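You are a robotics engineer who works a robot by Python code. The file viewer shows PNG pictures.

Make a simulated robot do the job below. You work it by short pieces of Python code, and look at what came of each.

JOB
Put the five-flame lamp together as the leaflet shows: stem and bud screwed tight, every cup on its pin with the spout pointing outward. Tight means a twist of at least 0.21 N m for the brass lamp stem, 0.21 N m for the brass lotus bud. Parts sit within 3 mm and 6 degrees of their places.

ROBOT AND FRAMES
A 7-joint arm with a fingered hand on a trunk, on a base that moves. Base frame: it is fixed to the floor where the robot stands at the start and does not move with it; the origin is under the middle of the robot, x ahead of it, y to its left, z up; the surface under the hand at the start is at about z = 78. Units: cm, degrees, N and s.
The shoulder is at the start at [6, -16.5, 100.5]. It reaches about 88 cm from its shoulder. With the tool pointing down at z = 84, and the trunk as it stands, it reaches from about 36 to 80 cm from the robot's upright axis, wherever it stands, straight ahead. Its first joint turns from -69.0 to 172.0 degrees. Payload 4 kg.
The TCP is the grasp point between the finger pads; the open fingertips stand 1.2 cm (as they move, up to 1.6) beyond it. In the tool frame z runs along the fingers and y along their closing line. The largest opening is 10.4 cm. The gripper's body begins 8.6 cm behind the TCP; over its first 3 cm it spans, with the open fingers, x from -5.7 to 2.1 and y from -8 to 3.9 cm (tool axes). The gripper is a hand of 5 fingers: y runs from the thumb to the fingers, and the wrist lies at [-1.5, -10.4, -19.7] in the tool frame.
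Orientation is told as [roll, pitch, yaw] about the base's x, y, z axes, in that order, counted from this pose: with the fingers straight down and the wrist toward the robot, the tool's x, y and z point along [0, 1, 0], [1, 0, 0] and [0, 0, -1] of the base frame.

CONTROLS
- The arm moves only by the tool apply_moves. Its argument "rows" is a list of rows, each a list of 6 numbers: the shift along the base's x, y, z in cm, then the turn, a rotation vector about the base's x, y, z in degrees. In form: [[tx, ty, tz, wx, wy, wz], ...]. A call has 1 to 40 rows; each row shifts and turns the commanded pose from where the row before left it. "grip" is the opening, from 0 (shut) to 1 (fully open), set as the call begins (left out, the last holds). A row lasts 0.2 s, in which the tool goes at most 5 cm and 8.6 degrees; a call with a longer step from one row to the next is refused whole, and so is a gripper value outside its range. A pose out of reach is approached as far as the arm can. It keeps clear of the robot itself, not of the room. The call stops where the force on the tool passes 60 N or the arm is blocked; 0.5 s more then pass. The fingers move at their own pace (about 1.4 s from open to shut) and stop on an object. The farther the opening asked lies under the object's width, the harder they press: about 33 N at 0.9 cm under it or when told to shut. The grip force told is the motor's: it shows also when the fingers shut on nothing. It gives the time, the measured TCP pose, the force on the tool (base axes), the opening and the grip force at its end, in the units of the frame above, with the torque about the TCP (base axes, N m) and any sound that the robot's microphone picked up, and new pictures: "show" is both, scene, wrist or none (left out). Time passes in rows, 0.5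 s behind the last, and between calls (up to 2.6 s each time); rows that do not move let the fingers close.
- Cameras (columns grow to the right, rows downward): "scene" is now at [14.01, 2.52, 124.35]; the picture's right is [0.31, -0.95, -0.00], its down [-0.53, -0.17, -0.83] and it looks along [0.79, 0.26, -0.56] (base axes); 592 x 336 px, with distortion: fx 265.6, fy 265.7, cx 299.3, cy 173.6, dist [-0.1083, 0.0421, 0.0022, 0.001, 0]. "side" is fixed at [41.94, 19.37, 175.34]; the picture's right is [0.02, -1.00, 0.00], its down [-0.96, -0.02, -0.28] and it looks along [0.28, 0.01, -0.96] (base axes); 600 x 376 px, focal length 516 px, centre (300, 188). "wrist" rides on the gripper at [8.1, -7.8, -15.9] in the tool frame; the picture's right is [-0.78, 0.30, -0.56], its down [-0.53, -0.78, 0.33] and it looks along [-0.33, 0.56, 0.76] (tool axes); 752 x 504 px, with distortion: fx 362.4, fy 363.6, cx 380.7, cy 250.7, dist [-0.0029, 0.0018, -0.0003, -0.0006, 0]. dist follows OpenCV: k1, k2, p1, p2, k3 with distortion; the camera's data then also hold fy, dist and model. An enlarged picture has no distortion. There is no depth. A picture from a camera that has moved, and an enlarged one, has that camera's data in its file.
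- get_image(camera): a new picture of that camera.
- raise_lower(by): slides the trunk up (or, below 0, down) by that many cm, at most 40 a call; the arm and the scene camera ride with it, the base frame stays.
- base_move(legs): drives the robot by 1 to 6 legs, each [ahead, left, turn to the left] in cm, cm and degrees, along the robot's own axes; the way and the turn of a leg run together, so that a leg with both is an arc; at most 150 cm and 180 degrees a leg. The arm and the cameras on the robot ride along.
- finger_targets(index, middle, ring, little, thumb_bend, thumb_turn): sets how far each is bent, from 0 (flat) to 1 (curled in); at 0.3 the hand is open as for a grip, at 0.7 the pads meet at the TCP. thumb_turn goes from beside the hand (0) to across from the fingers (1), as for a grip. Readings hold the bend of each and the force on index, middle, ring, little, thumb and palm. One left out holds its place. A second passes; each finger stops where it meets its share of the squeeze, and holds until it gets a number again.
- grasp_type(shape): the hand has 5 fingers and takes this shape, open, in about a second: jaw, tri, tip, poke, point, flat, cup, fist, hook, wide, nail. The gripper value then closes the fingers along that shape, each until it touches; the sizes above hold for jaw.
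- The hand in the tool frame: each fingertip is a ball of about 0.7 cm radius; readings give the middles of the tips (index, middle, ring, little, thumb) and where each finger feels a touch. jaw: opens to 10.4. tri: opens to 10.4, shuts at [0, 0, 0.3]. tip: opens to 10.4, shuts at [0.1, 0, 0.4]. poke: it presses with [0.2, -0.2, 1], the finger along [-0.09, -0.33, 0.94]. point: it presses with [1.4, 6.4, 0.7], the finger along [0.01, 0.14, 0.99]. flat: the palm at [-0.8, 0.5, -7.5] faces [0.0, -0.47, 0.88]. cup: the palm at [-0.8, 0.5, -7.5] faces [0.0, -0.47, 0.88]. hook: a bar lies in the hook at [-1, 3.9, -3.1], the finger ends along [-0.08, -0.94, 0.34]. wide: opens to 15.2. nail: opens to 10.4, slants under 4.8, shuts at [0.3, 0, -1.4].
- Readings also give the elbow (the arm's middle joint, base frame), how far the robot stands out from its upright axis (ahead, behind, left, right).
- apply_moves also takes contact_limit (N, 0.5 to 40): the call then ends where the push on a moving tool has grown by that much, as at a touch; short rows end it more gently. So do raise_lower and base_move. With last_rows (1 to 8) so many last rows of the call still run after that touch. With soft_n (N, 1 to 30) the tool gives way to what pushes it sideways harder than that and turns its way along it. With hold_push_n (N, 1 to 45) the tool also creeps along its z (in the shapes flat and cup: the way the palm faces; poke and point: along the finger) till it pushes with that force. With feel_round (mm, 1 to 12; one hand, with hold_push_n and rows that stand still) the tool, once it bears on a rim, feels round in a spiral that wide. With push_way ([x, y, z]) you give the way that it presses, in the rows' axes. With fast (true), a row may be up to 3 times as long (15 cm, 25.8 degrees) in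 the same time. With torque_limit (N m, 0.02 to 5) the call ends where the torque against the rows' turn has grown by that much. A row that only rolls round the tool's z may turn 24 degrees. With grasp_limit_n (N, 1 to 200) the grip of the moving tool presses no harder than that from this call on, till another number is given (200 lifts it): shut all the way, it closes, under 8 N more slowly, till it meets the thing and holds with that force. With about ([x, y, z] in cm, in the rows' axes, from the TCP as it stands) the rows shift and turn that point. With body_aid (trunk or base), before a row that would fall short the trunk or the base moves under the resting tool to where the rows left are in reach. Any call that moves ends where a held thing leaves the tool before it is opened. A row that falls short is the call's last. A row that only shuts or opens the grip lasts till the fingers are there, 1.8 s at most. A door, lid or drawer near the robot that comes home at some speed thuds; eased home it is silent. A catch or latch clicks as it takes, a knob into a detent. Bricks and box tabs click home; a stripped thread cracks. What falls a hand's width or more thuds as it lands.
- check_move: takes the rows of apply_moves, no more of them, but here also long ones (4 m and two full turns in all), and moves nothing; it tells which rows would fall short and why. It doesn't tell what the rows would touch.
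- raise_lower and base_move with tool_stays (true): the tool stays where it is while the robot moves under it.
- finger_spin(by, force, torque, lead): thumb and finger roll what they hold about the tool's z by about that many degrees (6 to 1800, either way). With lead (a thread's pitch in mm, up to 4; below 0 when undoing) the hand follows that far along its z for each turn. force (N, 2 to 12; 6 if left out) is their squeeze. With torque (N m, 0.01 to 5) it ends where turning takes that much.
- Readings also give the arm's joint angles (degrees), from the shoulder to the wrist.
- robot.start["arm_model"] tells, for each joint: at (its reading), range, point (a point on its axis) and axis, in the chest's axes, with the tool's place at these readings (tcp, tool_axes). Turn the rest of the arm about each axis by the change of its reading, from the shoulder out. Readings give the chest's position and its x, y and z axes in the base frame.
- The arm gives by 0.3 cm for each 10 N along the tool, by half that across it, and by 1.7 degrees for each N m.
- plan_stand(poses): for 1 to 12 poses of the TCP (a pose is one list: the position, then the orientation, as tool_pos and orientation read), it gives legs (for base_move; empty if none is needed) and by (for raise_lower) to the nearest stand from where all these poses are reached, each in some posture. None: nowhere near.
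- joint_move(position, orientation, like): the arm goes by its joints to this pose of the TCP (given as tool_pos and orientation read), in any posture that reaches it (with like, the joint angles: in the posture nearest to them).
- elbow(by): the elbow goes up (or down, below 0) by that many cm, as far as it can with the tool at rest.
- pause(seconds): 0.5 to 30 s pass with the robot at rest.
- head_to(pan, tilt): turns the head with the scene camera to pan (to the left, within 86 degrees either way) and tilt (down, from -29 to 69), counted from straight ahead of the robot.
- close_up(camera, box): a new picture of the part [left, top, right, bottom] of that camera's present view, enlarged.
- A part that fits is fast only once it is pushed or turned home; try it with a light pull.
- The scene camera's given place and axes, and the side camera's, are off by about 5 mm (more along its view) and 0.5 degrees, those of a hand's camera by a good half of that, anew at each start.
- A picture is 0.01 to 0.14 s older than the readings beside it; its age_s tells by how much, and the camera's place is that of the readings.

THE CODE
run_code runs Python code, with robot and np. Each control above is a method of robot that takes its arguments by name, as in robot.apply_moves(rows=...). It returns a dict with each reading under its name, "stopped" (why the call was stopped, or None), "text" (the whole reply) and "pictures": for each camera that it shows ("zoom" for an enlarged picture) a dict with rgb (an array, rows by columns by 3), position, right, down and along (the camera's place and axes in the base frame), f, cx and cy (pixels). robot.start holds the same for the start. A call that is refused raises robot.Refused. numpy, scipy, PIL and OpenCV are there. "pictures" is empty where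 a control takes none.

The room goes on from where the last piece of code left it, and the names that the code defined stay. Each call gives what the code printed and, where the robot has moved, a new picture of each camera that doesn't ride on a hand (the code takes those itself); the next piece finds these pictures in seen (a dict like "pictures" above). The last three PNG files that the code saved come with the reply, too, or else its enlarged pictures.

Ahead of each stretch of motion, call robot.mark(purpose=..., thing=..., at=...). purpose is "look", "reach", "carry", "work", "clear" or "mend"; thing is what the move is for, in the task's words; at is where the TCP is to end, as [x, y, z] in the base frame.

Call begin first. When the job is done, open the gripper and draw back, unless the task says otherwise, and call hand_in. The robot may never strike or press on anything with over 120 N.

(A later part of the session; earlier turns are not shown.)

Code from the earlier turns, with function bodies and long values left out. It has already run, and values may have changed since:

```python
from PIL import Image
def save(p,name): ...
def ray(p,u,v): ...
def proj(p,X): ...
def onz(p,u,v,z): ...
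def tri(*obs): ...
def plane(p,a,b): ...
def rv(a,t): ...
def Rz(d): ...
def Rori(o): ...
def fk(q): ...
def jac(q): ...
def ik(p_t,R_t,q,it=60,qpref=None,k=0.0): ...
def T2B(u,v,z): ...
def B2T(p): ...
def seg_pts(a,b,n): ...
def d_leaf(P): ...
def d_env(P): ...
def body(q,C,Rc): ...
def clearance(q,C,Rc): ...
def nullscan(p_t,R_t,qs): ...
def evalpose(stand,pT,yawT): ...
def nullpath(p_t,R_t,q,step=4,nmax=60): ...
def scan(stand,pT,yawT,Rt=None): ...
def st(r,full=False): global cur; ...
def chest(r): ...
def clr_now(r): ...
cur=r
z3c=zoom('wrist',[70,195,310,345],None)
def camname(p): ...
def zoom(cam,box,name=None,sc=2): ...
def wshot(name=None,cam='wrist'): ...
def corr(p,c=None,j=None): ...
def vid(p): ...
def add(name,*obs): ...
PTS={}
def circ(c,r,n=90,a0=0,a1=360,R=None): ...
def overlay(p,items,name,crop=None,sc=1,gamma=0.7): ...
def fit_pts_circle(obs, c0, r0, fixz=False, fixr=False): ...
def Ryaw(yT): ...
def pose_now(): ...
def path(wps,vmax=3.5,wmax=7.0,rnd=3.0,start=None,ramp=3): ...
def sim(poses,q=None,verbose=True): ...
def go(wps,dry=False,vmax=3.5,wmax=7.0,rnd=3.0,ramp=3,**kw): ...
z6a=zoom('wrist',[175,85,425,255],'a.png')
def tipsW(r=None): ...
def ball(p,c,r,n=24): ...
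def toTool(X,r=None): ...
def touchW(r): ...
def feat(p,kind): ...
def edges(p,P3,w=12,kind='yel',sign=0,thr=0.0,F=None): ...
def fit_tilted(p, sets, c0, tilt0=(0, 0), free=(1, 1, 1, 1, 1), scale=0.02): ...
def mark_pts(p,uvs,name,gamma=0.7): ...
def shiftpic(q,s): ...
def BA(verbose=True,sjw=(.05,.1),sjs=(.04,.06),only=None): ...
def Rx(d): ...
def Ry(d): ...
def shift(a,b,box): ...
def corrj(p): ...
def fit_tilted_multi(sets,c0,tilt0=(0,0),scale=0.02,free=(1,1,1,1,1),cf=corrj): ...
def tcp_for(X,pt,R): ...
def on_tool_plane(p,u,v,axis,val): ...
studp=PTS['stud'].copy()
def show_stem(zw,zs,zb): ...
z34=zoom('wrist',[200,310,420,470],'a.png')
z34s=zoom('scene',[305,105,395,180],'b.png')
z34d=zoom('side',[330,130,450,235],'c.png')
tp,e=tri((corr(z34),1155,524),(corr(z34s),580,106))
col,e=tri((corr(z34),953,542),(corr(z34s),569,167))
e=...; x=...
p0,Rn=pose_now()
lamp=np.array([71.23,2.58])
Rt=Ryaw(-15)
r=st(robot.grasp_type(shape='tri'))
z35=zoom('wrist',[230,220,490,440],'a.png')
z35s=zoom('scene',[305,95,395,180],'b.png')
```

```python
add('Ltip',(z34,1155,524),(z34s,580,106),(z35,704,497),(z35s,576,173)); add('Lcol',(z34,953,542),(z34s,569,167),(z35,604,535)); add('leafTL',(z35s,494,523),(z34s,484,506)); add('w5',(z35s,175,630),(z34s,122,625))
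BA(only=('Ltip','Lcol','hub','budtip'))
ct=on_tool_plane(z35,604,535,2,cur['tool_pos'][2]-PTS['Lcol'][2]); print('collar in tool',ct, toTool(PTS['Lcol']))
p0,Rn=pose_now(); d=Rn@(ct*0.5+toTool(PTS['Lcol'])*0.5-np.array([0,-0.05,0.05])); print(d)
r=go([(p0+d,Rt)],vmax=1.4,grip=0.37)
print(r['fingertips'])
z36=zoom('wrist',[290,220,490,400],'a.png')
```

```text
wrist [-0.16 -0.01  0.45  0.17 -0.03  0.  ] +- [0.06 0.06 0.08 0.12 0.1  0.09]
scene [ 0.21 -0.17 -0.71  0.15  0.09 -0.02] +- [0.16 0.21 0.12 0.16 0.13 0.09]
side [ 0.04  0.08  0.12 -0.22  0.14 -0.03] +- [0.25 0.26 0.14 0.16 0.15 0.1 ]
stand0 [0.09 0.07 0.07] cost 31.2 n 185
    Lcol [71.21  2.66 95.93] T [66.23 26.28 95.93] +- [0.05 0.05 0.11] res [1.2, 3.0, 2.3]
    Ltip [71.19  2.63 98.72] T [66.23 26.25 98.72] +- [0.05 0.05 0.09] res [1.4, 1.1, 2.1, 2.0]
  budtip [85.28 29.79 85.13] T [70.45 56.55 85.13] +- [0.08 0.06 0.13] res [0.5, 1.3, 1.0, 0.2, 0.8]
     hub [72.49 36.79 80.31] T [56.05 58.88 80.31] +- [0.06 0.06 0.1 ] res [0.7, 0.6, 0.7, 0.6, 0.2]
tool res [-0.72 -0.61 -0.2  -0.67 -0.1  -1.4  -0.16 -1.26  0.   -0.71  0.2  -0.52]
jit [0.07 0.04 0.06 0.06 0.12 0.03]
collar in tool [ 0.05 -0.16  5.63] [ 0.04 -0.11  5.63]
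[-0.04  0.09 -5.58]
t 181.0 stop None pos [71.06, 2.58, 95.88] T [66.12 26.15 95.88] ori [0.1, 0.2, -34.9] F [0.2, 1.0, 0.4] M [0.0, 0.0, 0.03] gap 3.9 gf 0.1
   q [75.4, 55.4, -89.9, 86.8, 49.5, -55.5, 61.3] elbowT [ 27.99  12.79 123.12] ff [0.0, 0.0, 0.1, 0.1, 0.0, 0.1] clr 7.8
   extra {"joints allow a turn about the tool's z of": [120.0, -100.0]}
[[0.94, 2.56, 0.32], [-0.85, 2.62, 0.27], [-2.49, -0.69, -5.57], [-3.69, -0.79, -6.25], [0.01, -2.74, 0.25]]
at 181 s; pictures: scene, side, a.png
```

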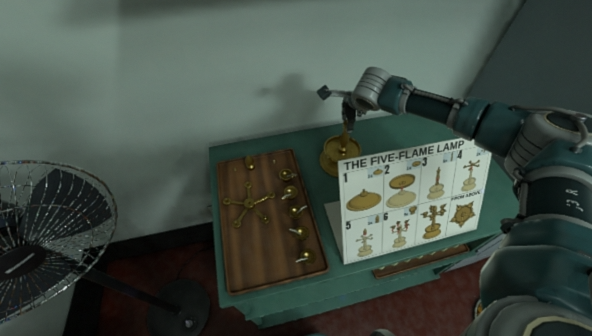

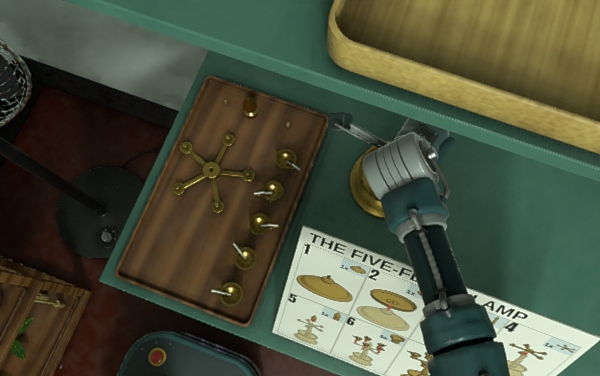

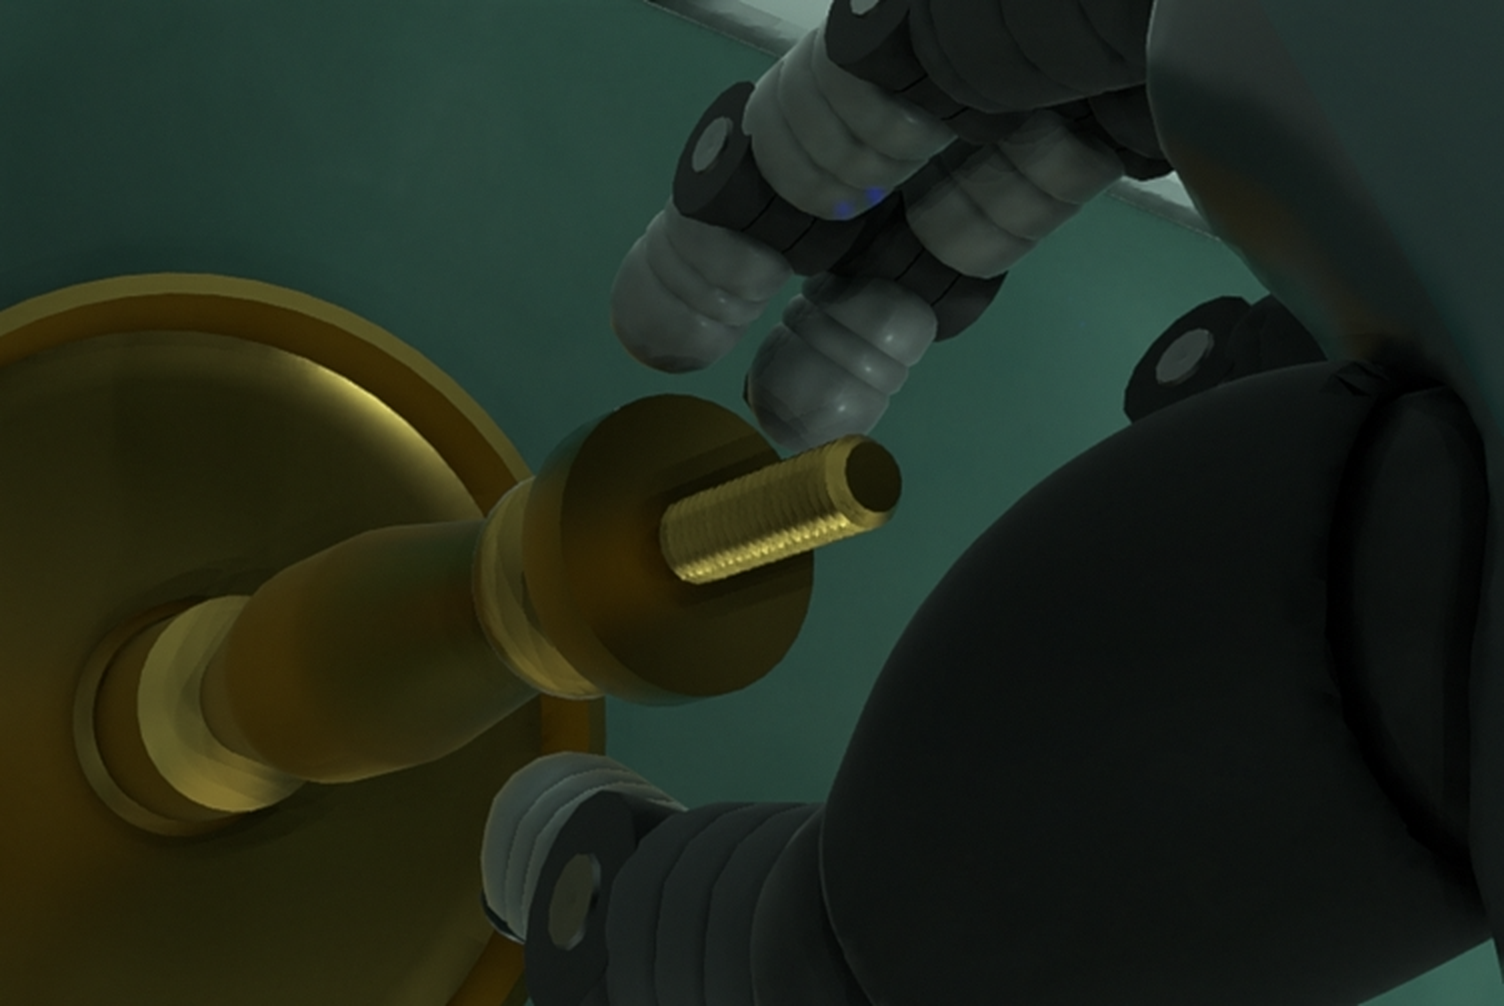

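```python
zt_=cur['tool_pos'][2]-PTS['Ltip'][2]
t=on_tool_plane(z36,872,476,2,-2.72); c=on_tool_plane(z36,688,545,2,-0.08); print(zt_,t,c)
p0,Rn=pose_now(); d=Rn@np.array([c[0]-0.03,c[1]+0.08,0]); d[2]=0.1; print(d)
r=st(robot.apply_moves(rows=[[float(d[0]),float(d[1]),float(d[2]),0,0,0]]+[[0]*6]*5,grip=0.0,grasp_limit_n=25))
print(r['fingertips'])
z37=zoom('wrist',[290,220,490,400],'a.png')
```

```text
-2.8370369765595598 [ 0.03  0.12 -2.72] [ 0.07  0.04 -0.08]
[ 0.12 -0.03  0.1 ]
t 182.8 stop None pos [71.06, 2.64, 95.97] T [66.1  26.21 95.97] ori [0.1, 0.2, -34.8] F [-1.5, 0.6, -0.1] M [0.0, -0.02, -0.02] gap 1.94 gf 24.4
   q [75.4, 55.3, -89.8, 86.7, 49.6, -55.6, 61.1] elbowT [ 27.99  12.79 123.12] ff [9.3, 9.1, 0.0, 0.1, 22.5, 0.0] clr 7.8
   extra {'mean force': [-0.78, 0.63, -0.04], 'touch': [[0.69, 1.42, 0.36], [-0.88, 1.2, 0.43], None, None, [0.11, -1.18, 0.34]], "joints allow a turn about the tool's z of": [120.0, -100.0]}
[[1.0, 1.81, 0.36], [-1.03, 1.58, 0.38], [-2.42, -0.67, -6.23], [-3.61, -0.74, -6.78], [-0.05, -1.68, 0.32]]
at 183 s; pictures: scene, side, a.png
```

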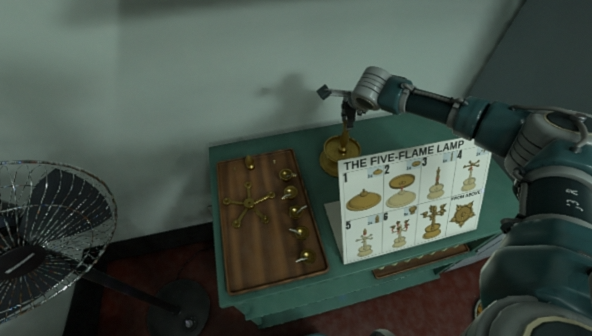

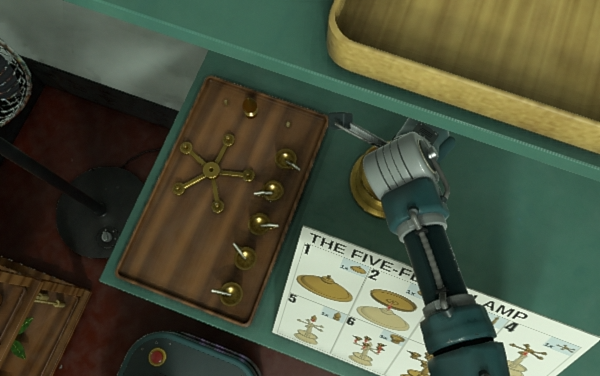

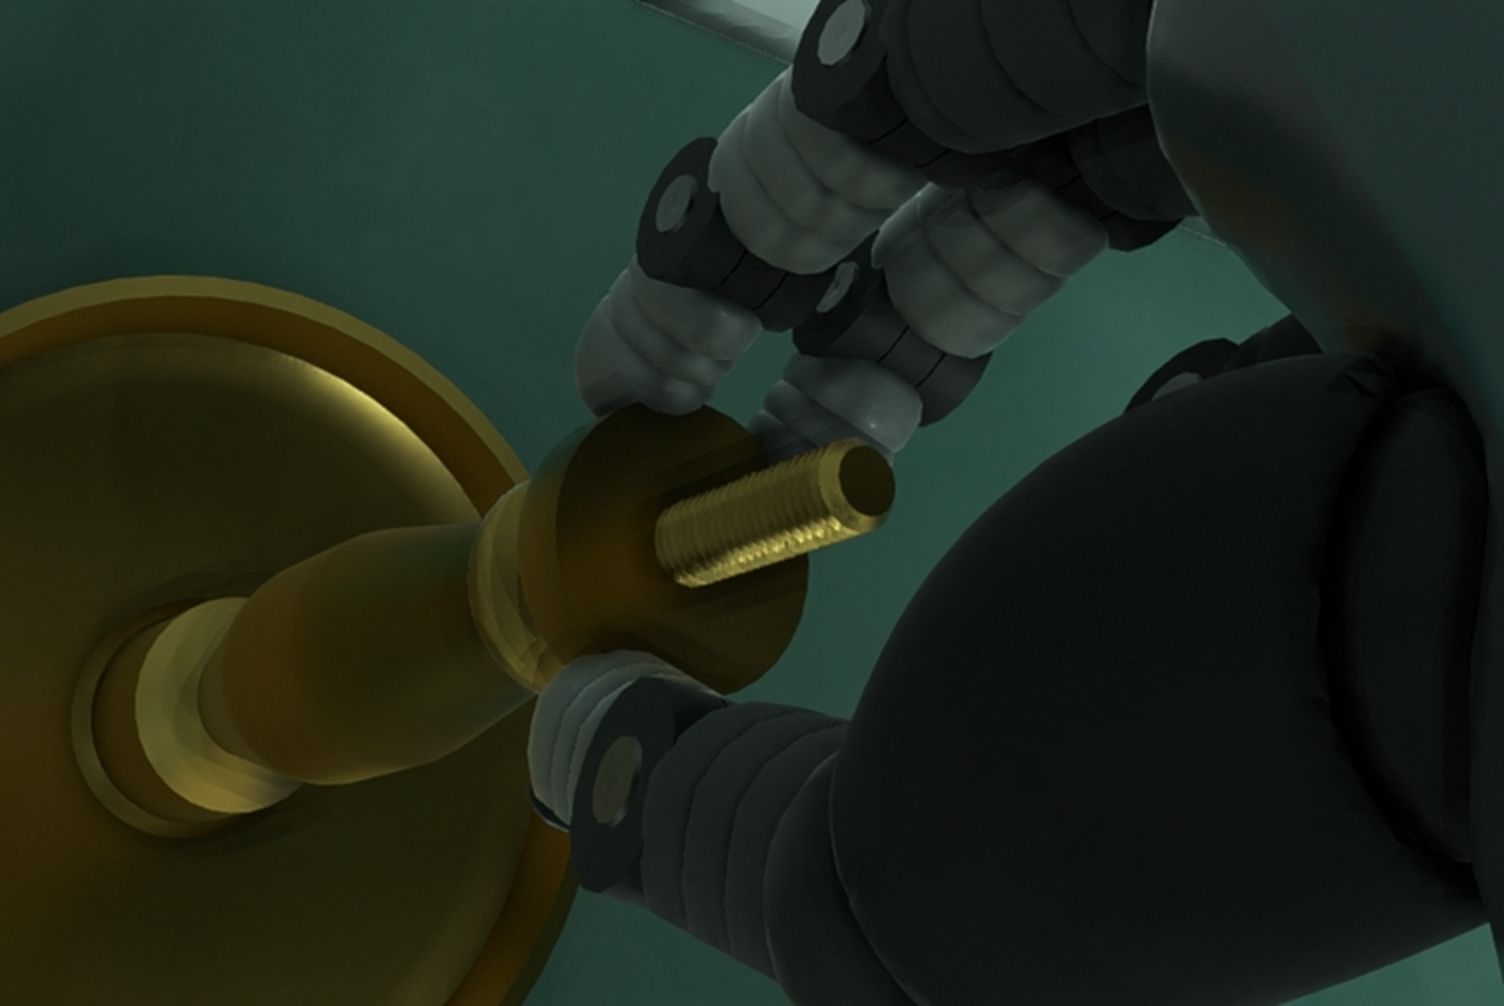

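```python
robot.mark(purpose='work',thing='brass lamp stem (screw tight)',at=[71.2,2.6,95.9])
zA=zoom('scene',[315,140,375,180],None)
r=st(robot.apply_moves(rows=[[0]*6]*2+[[0,0,0,0,0,-2.0]]*15,hold_push_n=12,torque_limit=0.3),True)
z38=zoom('wrist',[290,220,490,400],'a.png')
```

```text
time_s: 187.6
tool_pos: [71.39, 2.63, 95.83]
orientation: [0.1, -0.4, -57.8]
contact_force: [-4.5, 0.7, 1.5]
moment: [-0.03, -0.02, 0.31]
finger_gap: 1.84
gripper_force: 25.4
shape: tri
bend: [0.64, 0.64, 1.0, 1.0, 0.62, 1.0]
finger forces: [13.7, 10.8, 0.1, 0.0, 24.2, 0.0]
fingertips: [[0.92, 1.61, 0.25], [-0.88, 1.55, 0.29], [-2.52, -0.39, -6.66], [-3.73, -0.55, -7.16], [-0.01, -1.82, 0.27]]
touch: [[0.76, 1.24, 0.36], [-0.66, 1.22, 0.25], -, -, [-0.04, -1.38, 0.32]]
joint angles: [73.8, 49.5, -87.2, 84.8, 42.4, -72.3, 83.9]
elbow: [33.81, 3.98, 121.94]
joints allow a turn about the tool's z of: [90.0, -130.0]
trunk travel left (down, up): [-77.8, 13.2]
robot x, y, heading: [20.15, 52.13, -19.7]
stands out: [69.3, 24.0, 24.0, 48.3]
chest position: [20.21, 51.89, 128.38]
chest axes: [[0.9434, -0.3315, -0.0015], [0.3315, 0.9434, 0.0032], [0.0004, -0.0036, 1.0]]
head pan, tilt: [-14.0, 54.1]
stopped in row 15: the torque grew by the amount asked; the commanded pose is now the measured one
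at 188 s; pictures: scene, side, a.png
```

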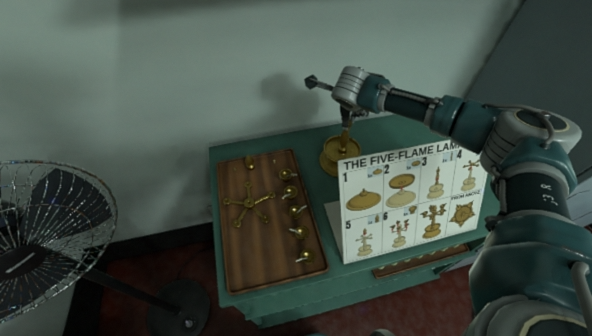

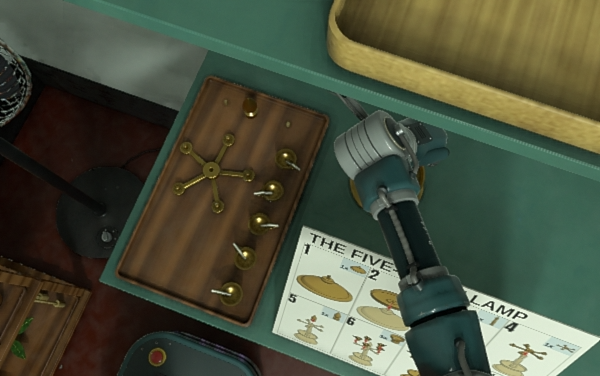

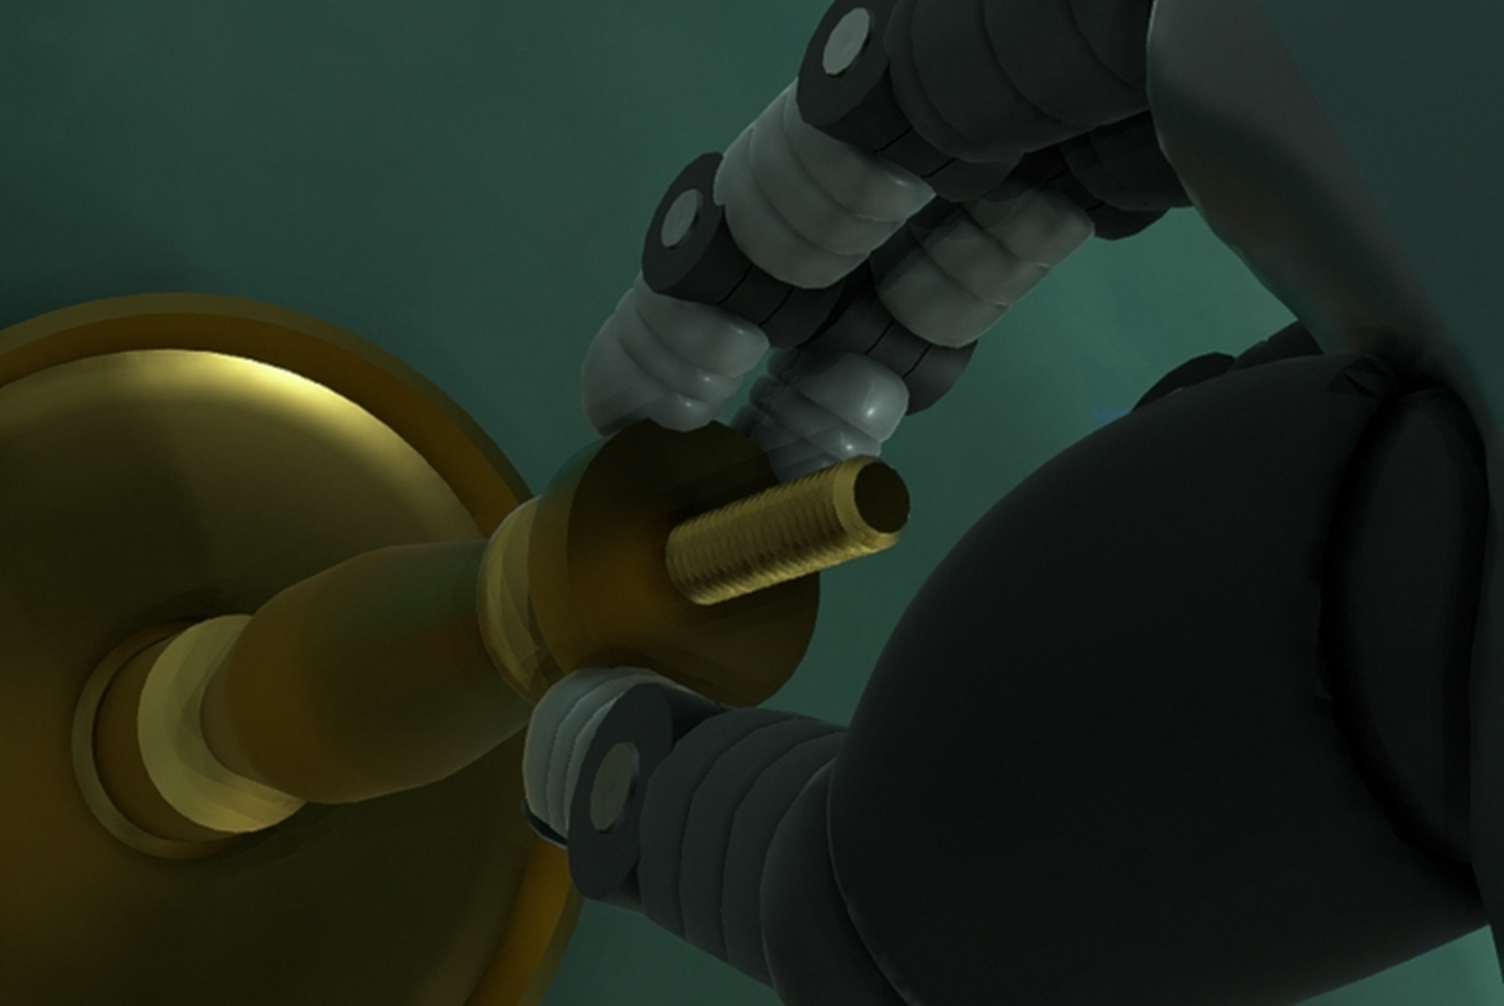

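```python
robot.mark(purpose='clear',thing='brass lamp stem',at=[71.3,2.6,101])
r=st(robot.apply_moves(rows=[[0]*6],grip=0.42))
hub=PTS['hub'].copy(); Rsp=Ryaw(-4)
robot.mark(purpose='reach',thing='five-arm spider',at=[float(hub[0]),float(hub[1]),80.4])
p0,Rn=pose_now()
wp=[(p0+[0,0,5.5],Rn),(T2B(61,46,100),Ryaw(-20)),(np.r_[hub[:2],92],Rsp),(np.r_[hub[:2],86],Rsp)]
go(wp+[(np.r_[hub[:2],80.4],Rsp)],dry=True)
r=go(wp,vmax=3.6,rnd=2.5)
print(r['fingertips'])
z39=zoom('wrist',[130,200,480,480],'a.png')
z39s=zoom('scene',[305,105,395,180],'b.png')
z39d=zoom('side',[335,130,445,230],'c.png')
```

```text
t 189.8 stop None pos [71.48, 2.62, 95.86] T [66.51 26.33 95.86] ori [0.1, -0.3, -57.8] F [-0.2, -0.1, -0.6] M [-0.01, -0.03, -0.01] gap 4.38 gf 0.1
   q [73.8, 49.6, -87.1, 85.1, 42.4, -72.4, 84.0] elbowT [ 30.19  14.99 121.77] ff [0.1, 0.0, 0.0, 0.0, 0.0, 0.1] clr 8.4
   extra {'mean force': [-1.04, 0.25, -0.11], "joints allow a turn about the tool's z of": [90.0, -130.0]}
18 rows; every row is in reach
sim ok True clr [ 9.2 11.  11.8 11.2 10.3  9.4  8.9  9.   9.5 10.2  9.4  8.6  8.   6.9  5.5  4.5  4.1  3.9] q [  60.   20. -100.   87.   22.  -68.   94.] elbow [ 36.02  29.8  111.82]
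t 194.0 stop None pos [72.44, 36.91, 85.92] T [55.96 58.97 85.92] ori [0.3, 0.1, -23.9] F [1.2, 0.2, -0.4] M [0.0, 0.03, 0.0] gap 4.38 gf 0.1
   q [64.8, 22.5, -97.3, 95.0, 26.2, -73.8, 92.3] elbowT [ 36.63  28.43 114.  ] ff [0.0, 0.0, 0.1, 0.0, 0.1, 0.0] clr 5.2
   extra {"joints allow a turn about the tool's z of": [130.0, -60.0]}
[[0.82, 2.86, 0.4], [-0.88, 2.93, 0.42], [-2.5, -0.7, -5.49], [-3.62, -0.83, -6.18], [0.02, -3.01, 0.29]]
at 194 s; pictures: scene, side, a.png, b.png, c.png
```

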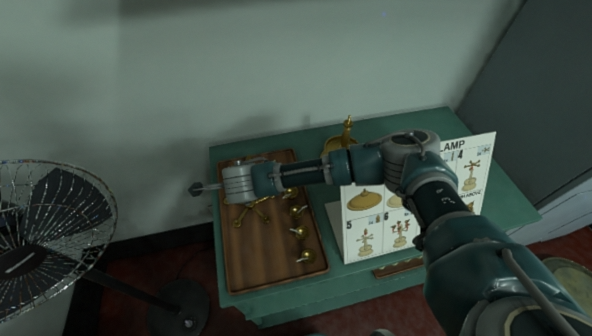

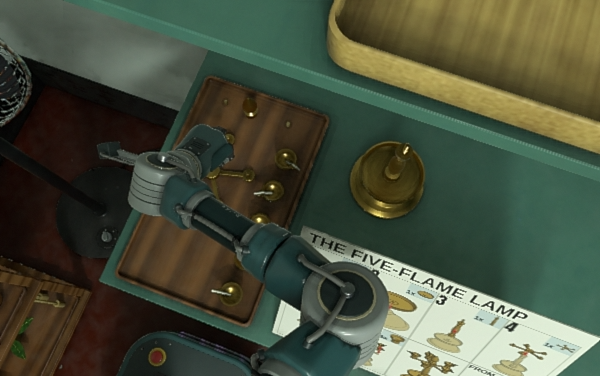

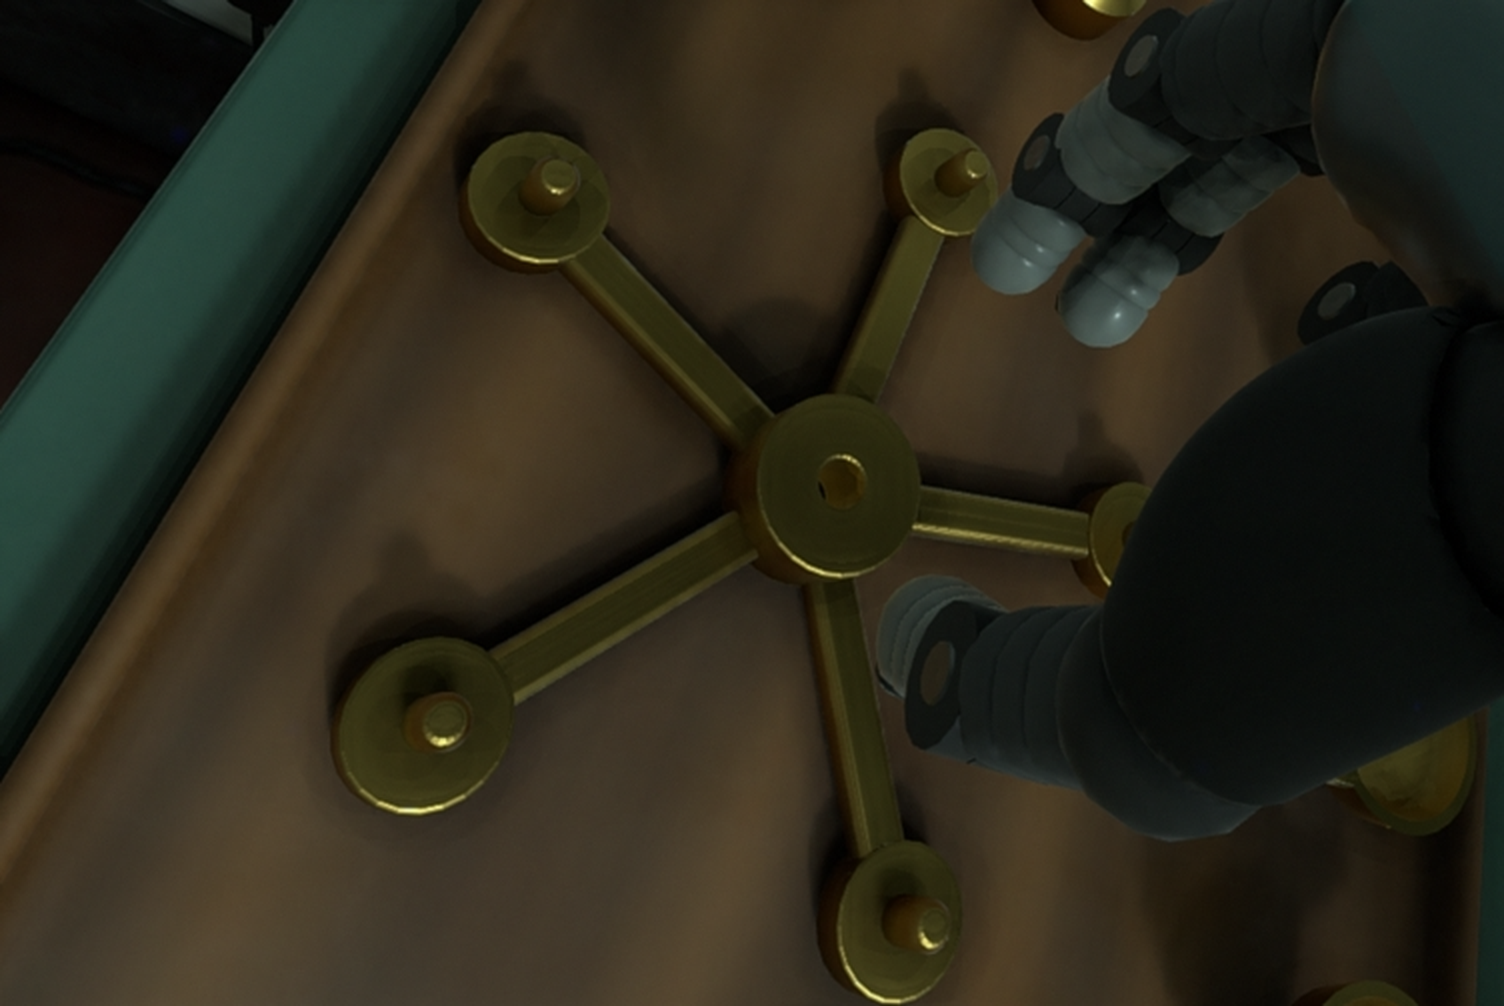

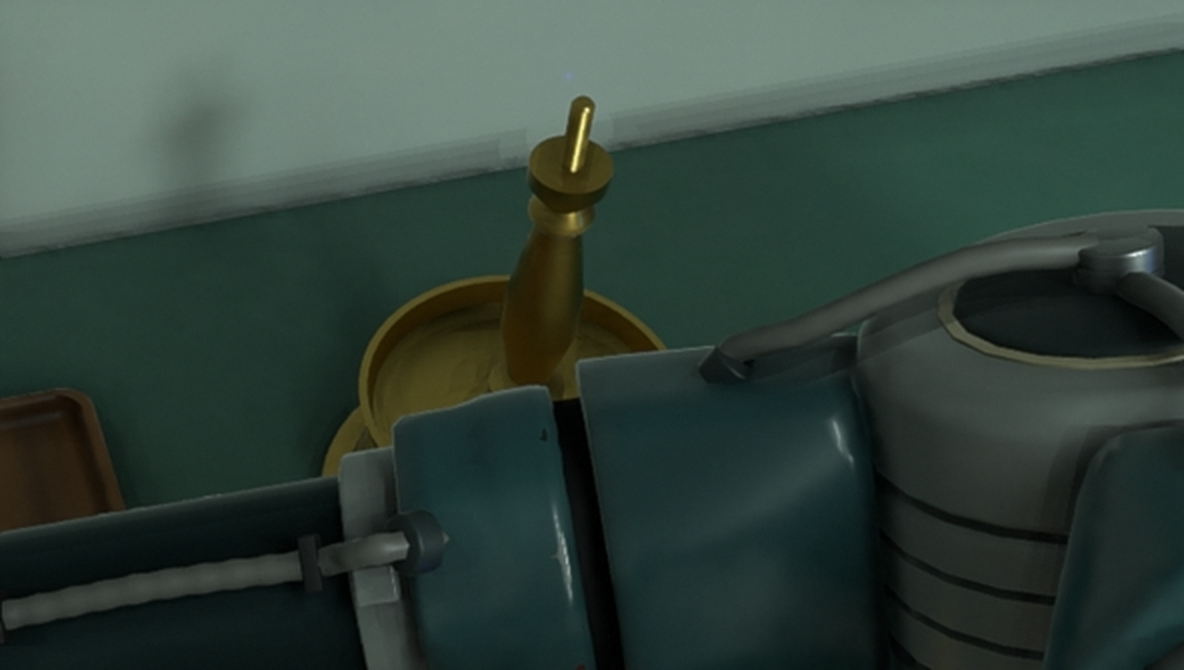

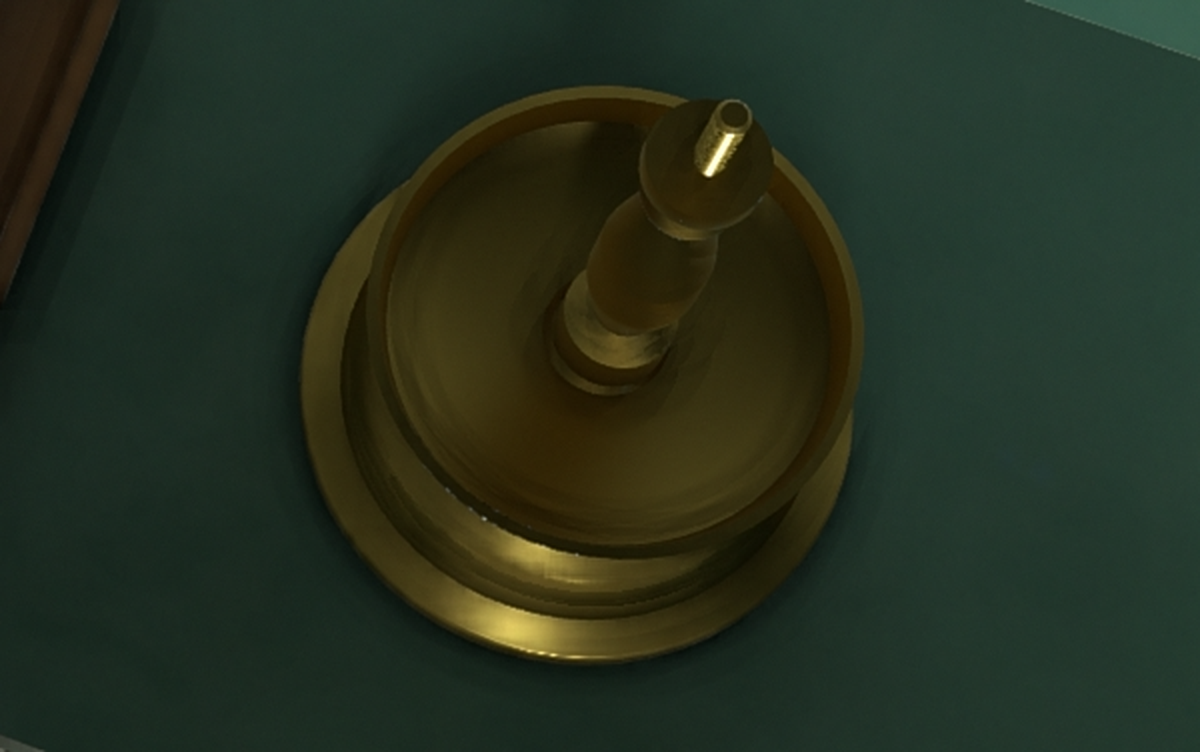

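```python
add('hub',(z39,842,481)); add('pc',(z39,560,177)); add('pa',(z39,444,720)); add('pb',(z39,932,925)); add('pd',(z39,975,164))
add('Ltip2',(z39s,583,102),(z39d,734,116)); add('Lcol2',(z39s,571,164),(z39d,706,163))
add('padc',(z39,538,197),(z6a,176,260),(z3c,357,158)); add('pada',(z39,425,724),(z6a,357,802),(z3c,162,541)); add('padd',(z39,949,182),(z6a,637,133),(z3c,819,197))
BA(only=('hub','pa','pb','pc','pd','pe','padc','pada','padd','Ltip2','Lcol2','Ltip'))
hub=PTS['hub']
def armlines(zt,w=0.4):
    L=[]
    for n in ('pa','pb','pc','pd','pe'):
        d=PTS[n]-hub; d[2]=0; d/=np.linalg.norm(d); s=np.array([-d[1],d[0],0])
        for sg in (1,-1): L.append(np.r_[hub[:2],zt]+np.linspace(1.6,6,12)[:,None]*d+sg*w*s)
    return np.vstack(L)
im=overlay(z6a,[armlines(79.6),circ(hub,1.6,40),circ(hub-[0,0,1.4],1.6,40)],None,crop=(400,300,1100,800),gamma=0.55); Image.fromarray(im).resize((1400,1000),Image.BICUBIC).save('a.png')
im=overlay(z39,[armlines(79.6),circ(hub,1.6,40),circ(hub-[0,0,1.4],1.6,40)],None,crop=(520,250,1150,750),gamma=0.55); Image.fromarray(im).resize((1260,1000),Image.BICUBIC).save('b.png')
```

```text
wrist [-0.15  0.01  0.48  0.2  -0.05  0.02] +- [0.06 0.06 0.07 0.12 0.1  0.09]
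scene [ 0.22 -0.17 -0.69  0.15  0.09 -0.01] +- [0.16 0.21 0.11 0.16 0.13 0.09]
side [ 0.04  0.06  0.15 -0.23  0.14 -0.03] +- [0.25 0.25 0.14 0.15 0.15 0.1 ]
stand0 [0.07 0.08 0.07] cost 35.7 n 206
   Lcol2 [71.01  2.75 96.22] T [66.01 26.3  96.22] +- [0.13 0.1  0.28] res [0.3, 0.2]
    Ltip [71.19  2.63 98.72] T [66.23 26.24 98.72] +- [0.05 0.05 0.09] res [1.3, 1.1, 2.1, 2.0]
   Ltip2 [71.12  2.66 98.78] T [66.15 26.25 98.78] +- [0.13 0.11 0.27] res [0.1, 0.1]
     hub [72.48 36.78 80.33] T [56.04 58.87 80.33] +- [0.05 0.05 0.1 ] res [0.6, 0.6, 0.5, 0.7, 0.5, 0.5]
      pa [68.81 42.98 80.57] T [50.51 63.48 80.57] +- [0.05 0.05 0.09] res [0.7, 0.4, 1.7, 3.1, 1.3, 0.9, 1.4]
    pada [68.8  42.99 79.41] T [50.51 63.49 79.41] +- [0.05 0.05 0.11] res [2.0, 0.7, 1.6]
    padc [77.23 42.18 79.44] T [58.72 65.54 79.44] +- [0.07 0.06 0.12] res [1.6, 1.0, 0.9]
    padd [79.05 33.91 79.44] T [63.2  58.36 79.44] +- [0.07 0.07 0.12] res [1.0, 0.8, 0.4]
      pb [65.46 35.23 80.5 ] T [49.94 55.06 80.5 ] +- [0.04 0.05 0.08] res [2.9, 0.8, 1.8, 2.0, 0.6, 1.3, 1.6, 1.9, 1.6]
      pc [77.2  42.16 80.55] T [58.7  65.51 80.55] +- [0.06 0.05 0.1 ] res [1.1, 1.3, 1.0, 1.2, 1.4, 1.6, 2.2]
      pd [79.05 33.92 80.53] T [63.19 58.37 80.53] +- [0.06 0.06 0.1 ] res [1.0, 1.3, 0.5, 1.9, 0.7, 0.4]
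      pe [71.81 29.63 80.5 ] T [57.8 51.9 80.5] +- [0.06 0.06 0.11] res [2.3, 1.7, 1.6, 0.5]
tool res [-0.72 -0.67 -0.19 -0.72 -0.07 -1.44 -0.16 -1.32  0.01 -0.75  0.23 -0.57]
jit [0.07 0.04 0.06 0.06 0.11 0.03]
at 194 s; pictures: a.png, b.png
```

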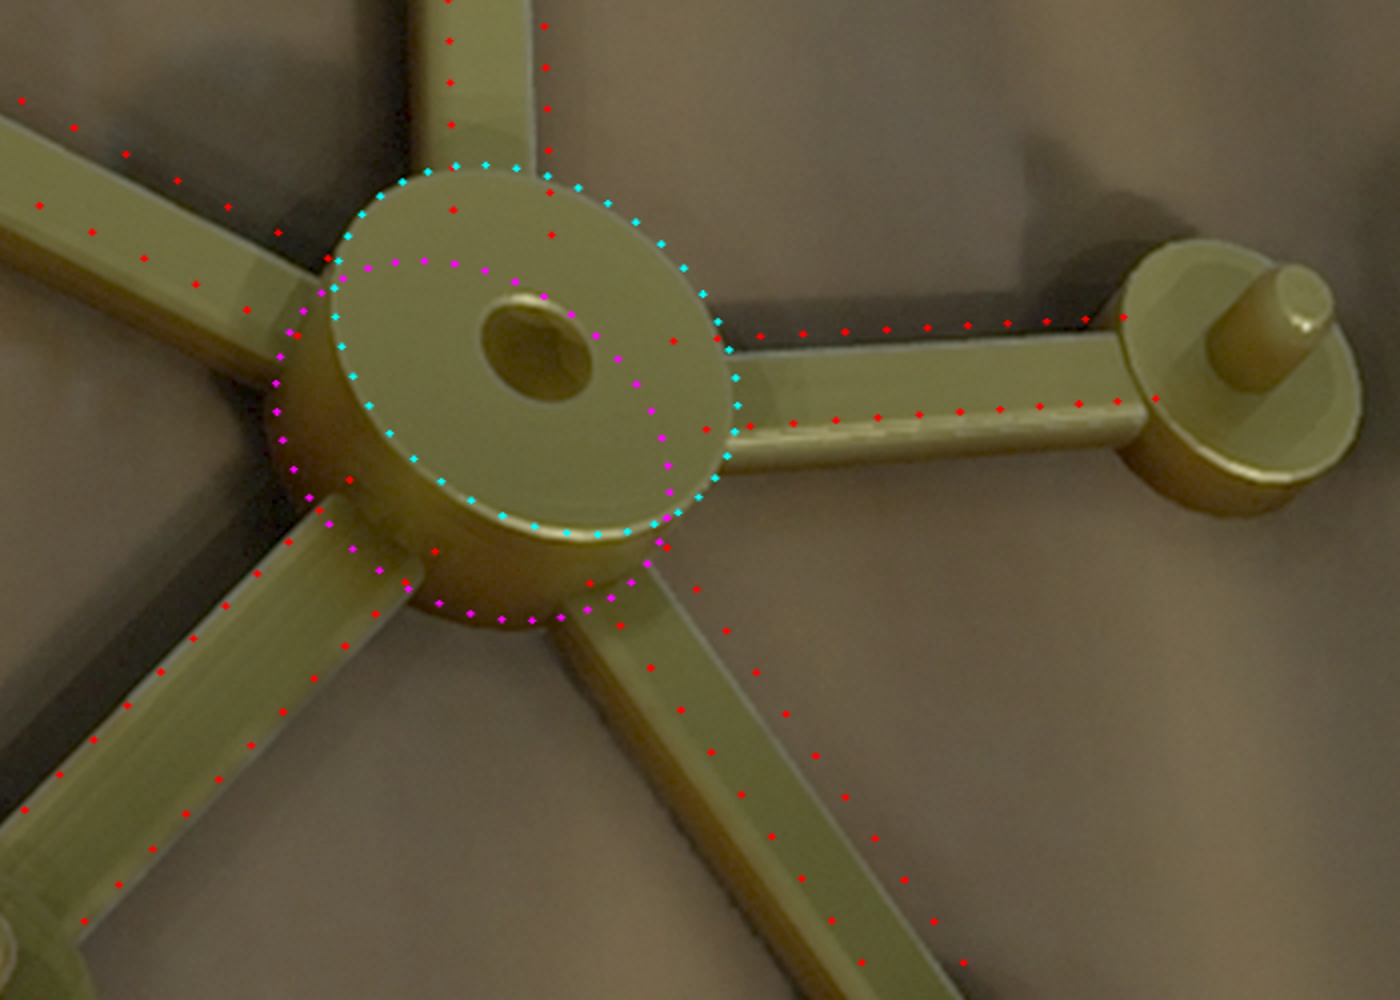

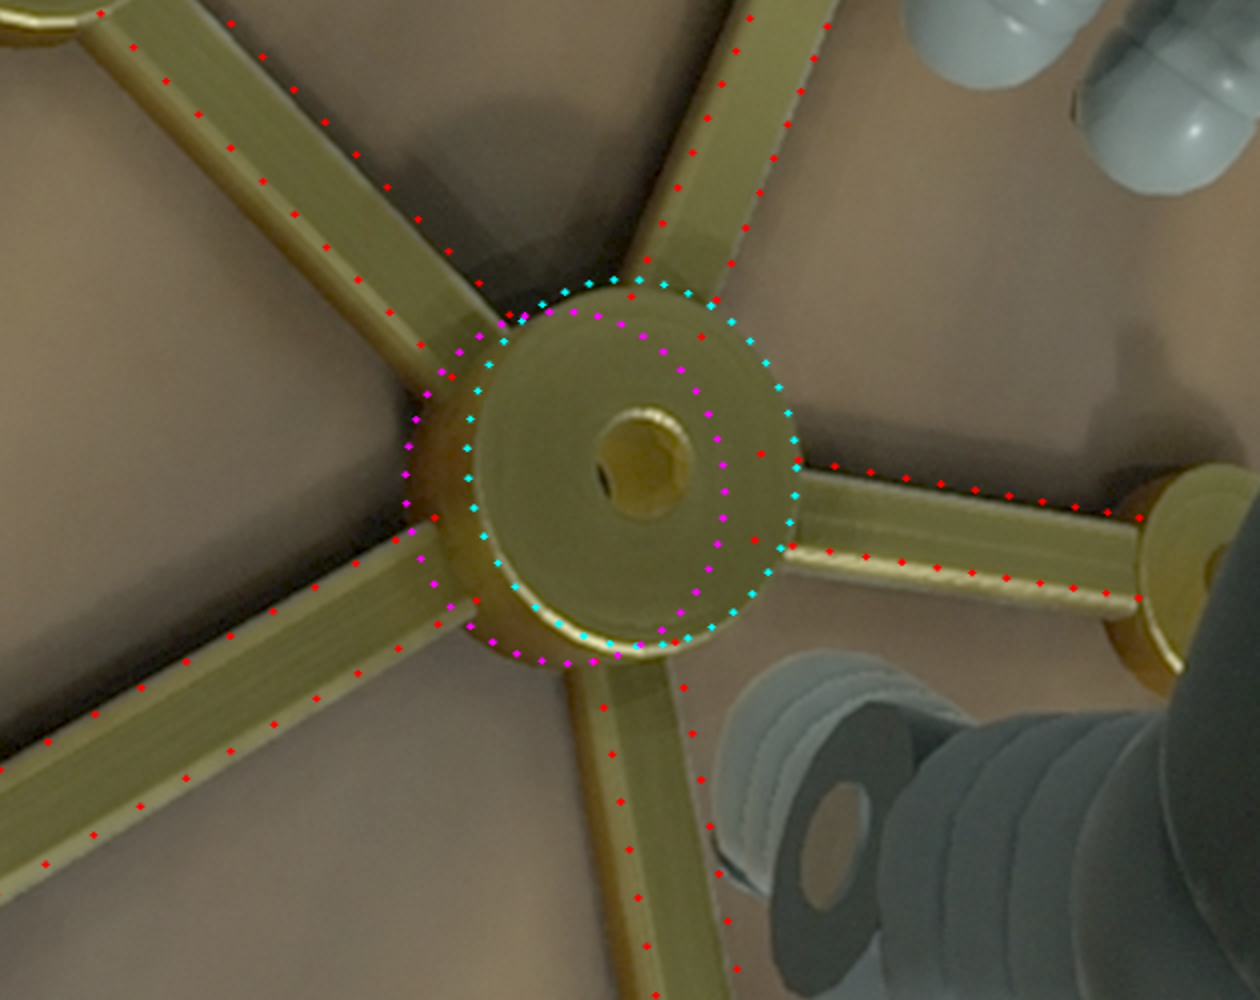

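```python
p0,Rn=pose_now()
ct=on_tool_plane(z39,842,481,2,p0[2]-hub[2]); print(ct,toTool(hub))
d=Rn@(0.6*ct+0.4*toTool(hub)-np.array([0,-0.05,-0.03])); print(d)
r=go([(p0+d,Rsp)],vmax=1.5,grip=0.42)
z40=zoom('wrist',[290,220,490,400],'a.png')
```

```text
[-0.21  0.09  5.59] [-0.13  0.1   5.59]
[ 0.07 -0.19 -5.62]
t 195.7 stop None pos [72.65, 36.52, 80.46] T [56.29 58.68 80.46] ori [-0.1, -0.4, -23.5] F [-0.9, -0.5, 4.7] M [-0.06, -0.12, 0.0] gap 4.38 gf 0.0
   q [60.1, 20.0, -99.7, 87.0, 21.1, -67.8, 93.5] elbowT [ 35.97  29.99 111.78] ff [4.5, 0.0, 0.0, 0.0, 0.0, 0.0] clr 4.1
   extra {'touch': [[0.67, 2.87, 1.05], None, None, None, None], "joints allow a turn about the tool's z of": [110.0, -60.0]}
at 196 s; pictures: scene, side, a.png
```

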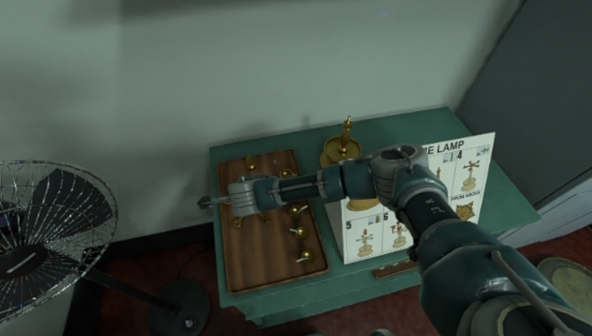

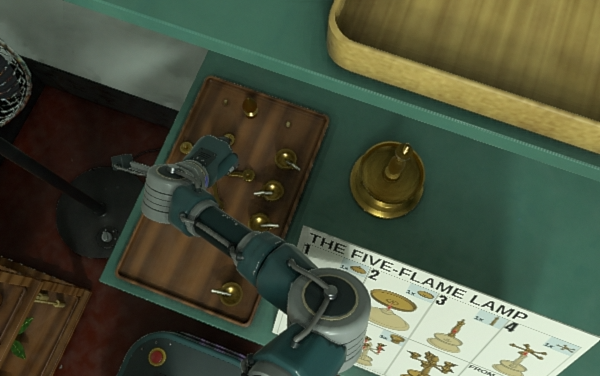

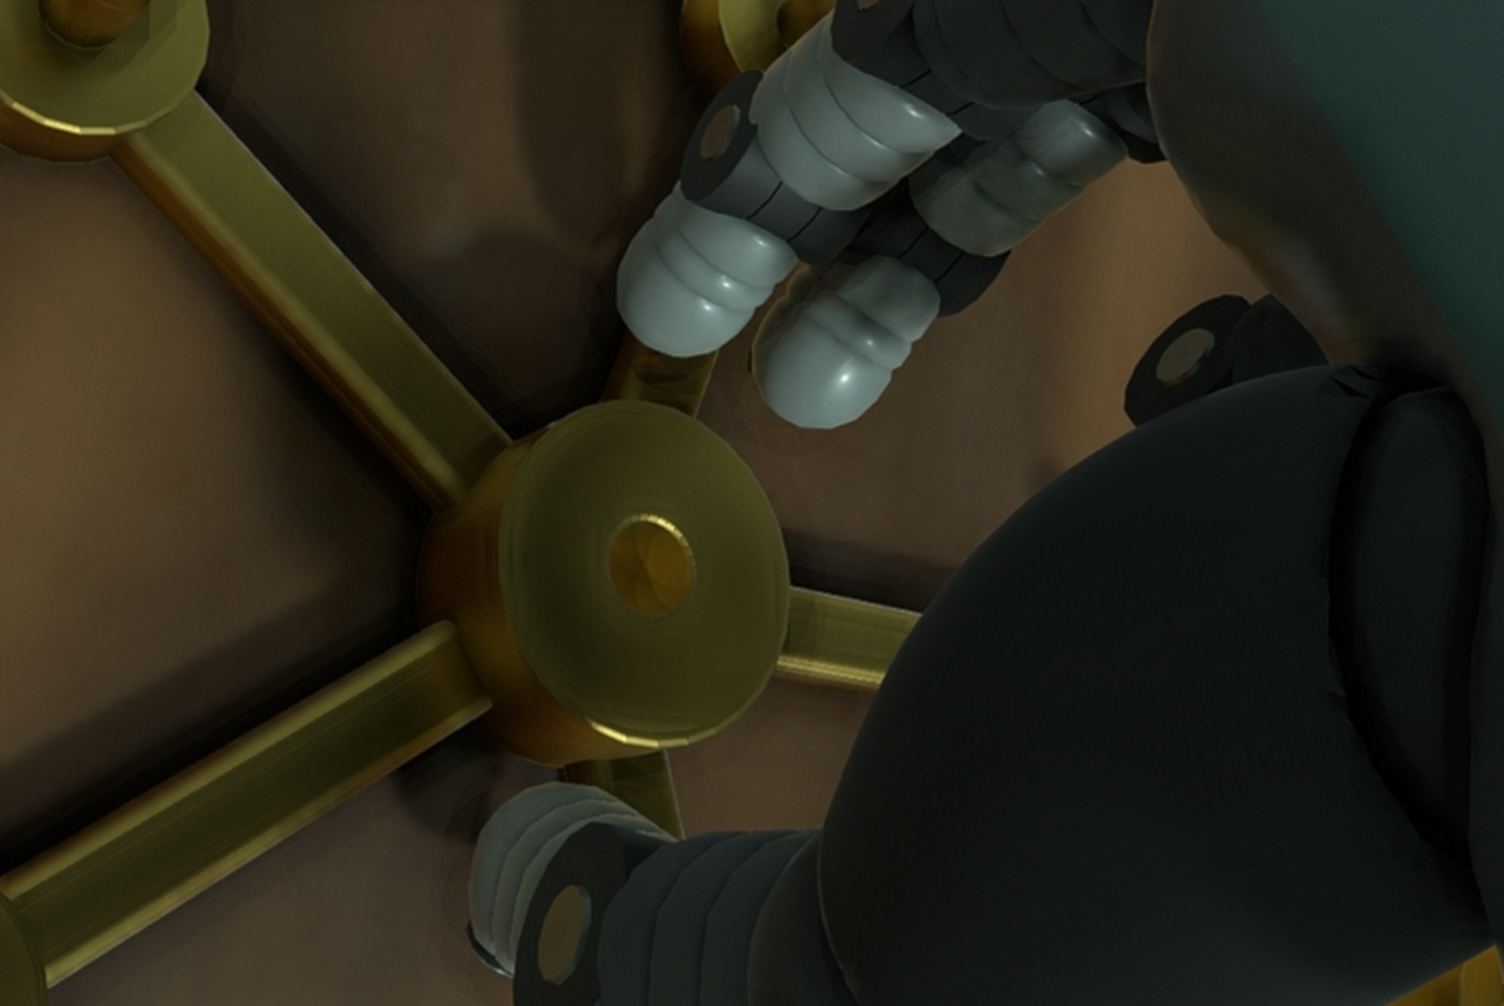

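```python
p0,Rn=pose_now(); ct=on_tool_plane(z40,652,565,2,0.07); print(ct)
d=Rn@np.array([ct[0]-0.02,ct[1]+0.03,0]); print(d)
r=st(robot.apply_moves(rows=[[float(d[0]),float(d[1]),0.05,0,0,0],[0]*6]))
r=st(robot.apply_moves(rows=[[0]*6]*4,grip=0.0,grasp_limit_n=14)); print(r['fingertips'])
z41=zoom('wrist',[290,220,490,400],'a.png')
```

```text
[ 0.17 -0.28  0.07]
[-0.17  0.24 -0.  ]
t 196.3 stop None pos [72.39, 36.6, 80.57] T [56.02 58.66 80.57] ori [-0.2, -0.5, -23.6] F [-0.6, -1.7, 4.3] M [-0.04, -0.16, -0.07] gap 4.46 gf 0.1
   q [60.0, 20.0, -99.6, 87.4, 20.8, -68.4, 93.8] elbowT [ 35.56  29.6  111.77] ff [4.3, 0.1, 0.0, 0.0, 0.0, 0.0] clr 4.2
   extra {'touch': [[0.69, 3.2, 1.16], None, None, None, None], "joints allow a turn about the tool's z of": [110.0, -60.0]}
t 198.3 stop None pos [72.34, 36.53, 80.36] T [56.   58.58 80.36] ori [-0.2, -0.5, -23.6] F [1.9, -1.1, 3.6] M [-0.03, -0.09, -0.02] gap 2.5 gf 14.0
   q [60.0, 20.0, -99.6, 87.4, 20.8, -68.3, 93.9] elbowT [ 35.56  29.6  111.77] ff [10.7, 7.6, 0.0, 0.0, 12.9, 0.1] clr 4.0
   extra {'mean force': [0.84, -0.92, 3.65], 'touch': [[0.57, 1.81, 0.64], [-0.62, 1.38, 0.42], None, None, [0.08, -1.55, 0.33]], "joints allow a turn about the tool's z of": [110.0, -60.0]}
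[[0.9, 1.84, 0.33], [-0.86, 1.86, 0.3], [-2.38, -0.7, -6.19], [-3.6, -0.76, -6.74], [0.05, -2.02, 0.31]]
at 198 s; pictures: scene, side, a.png
```

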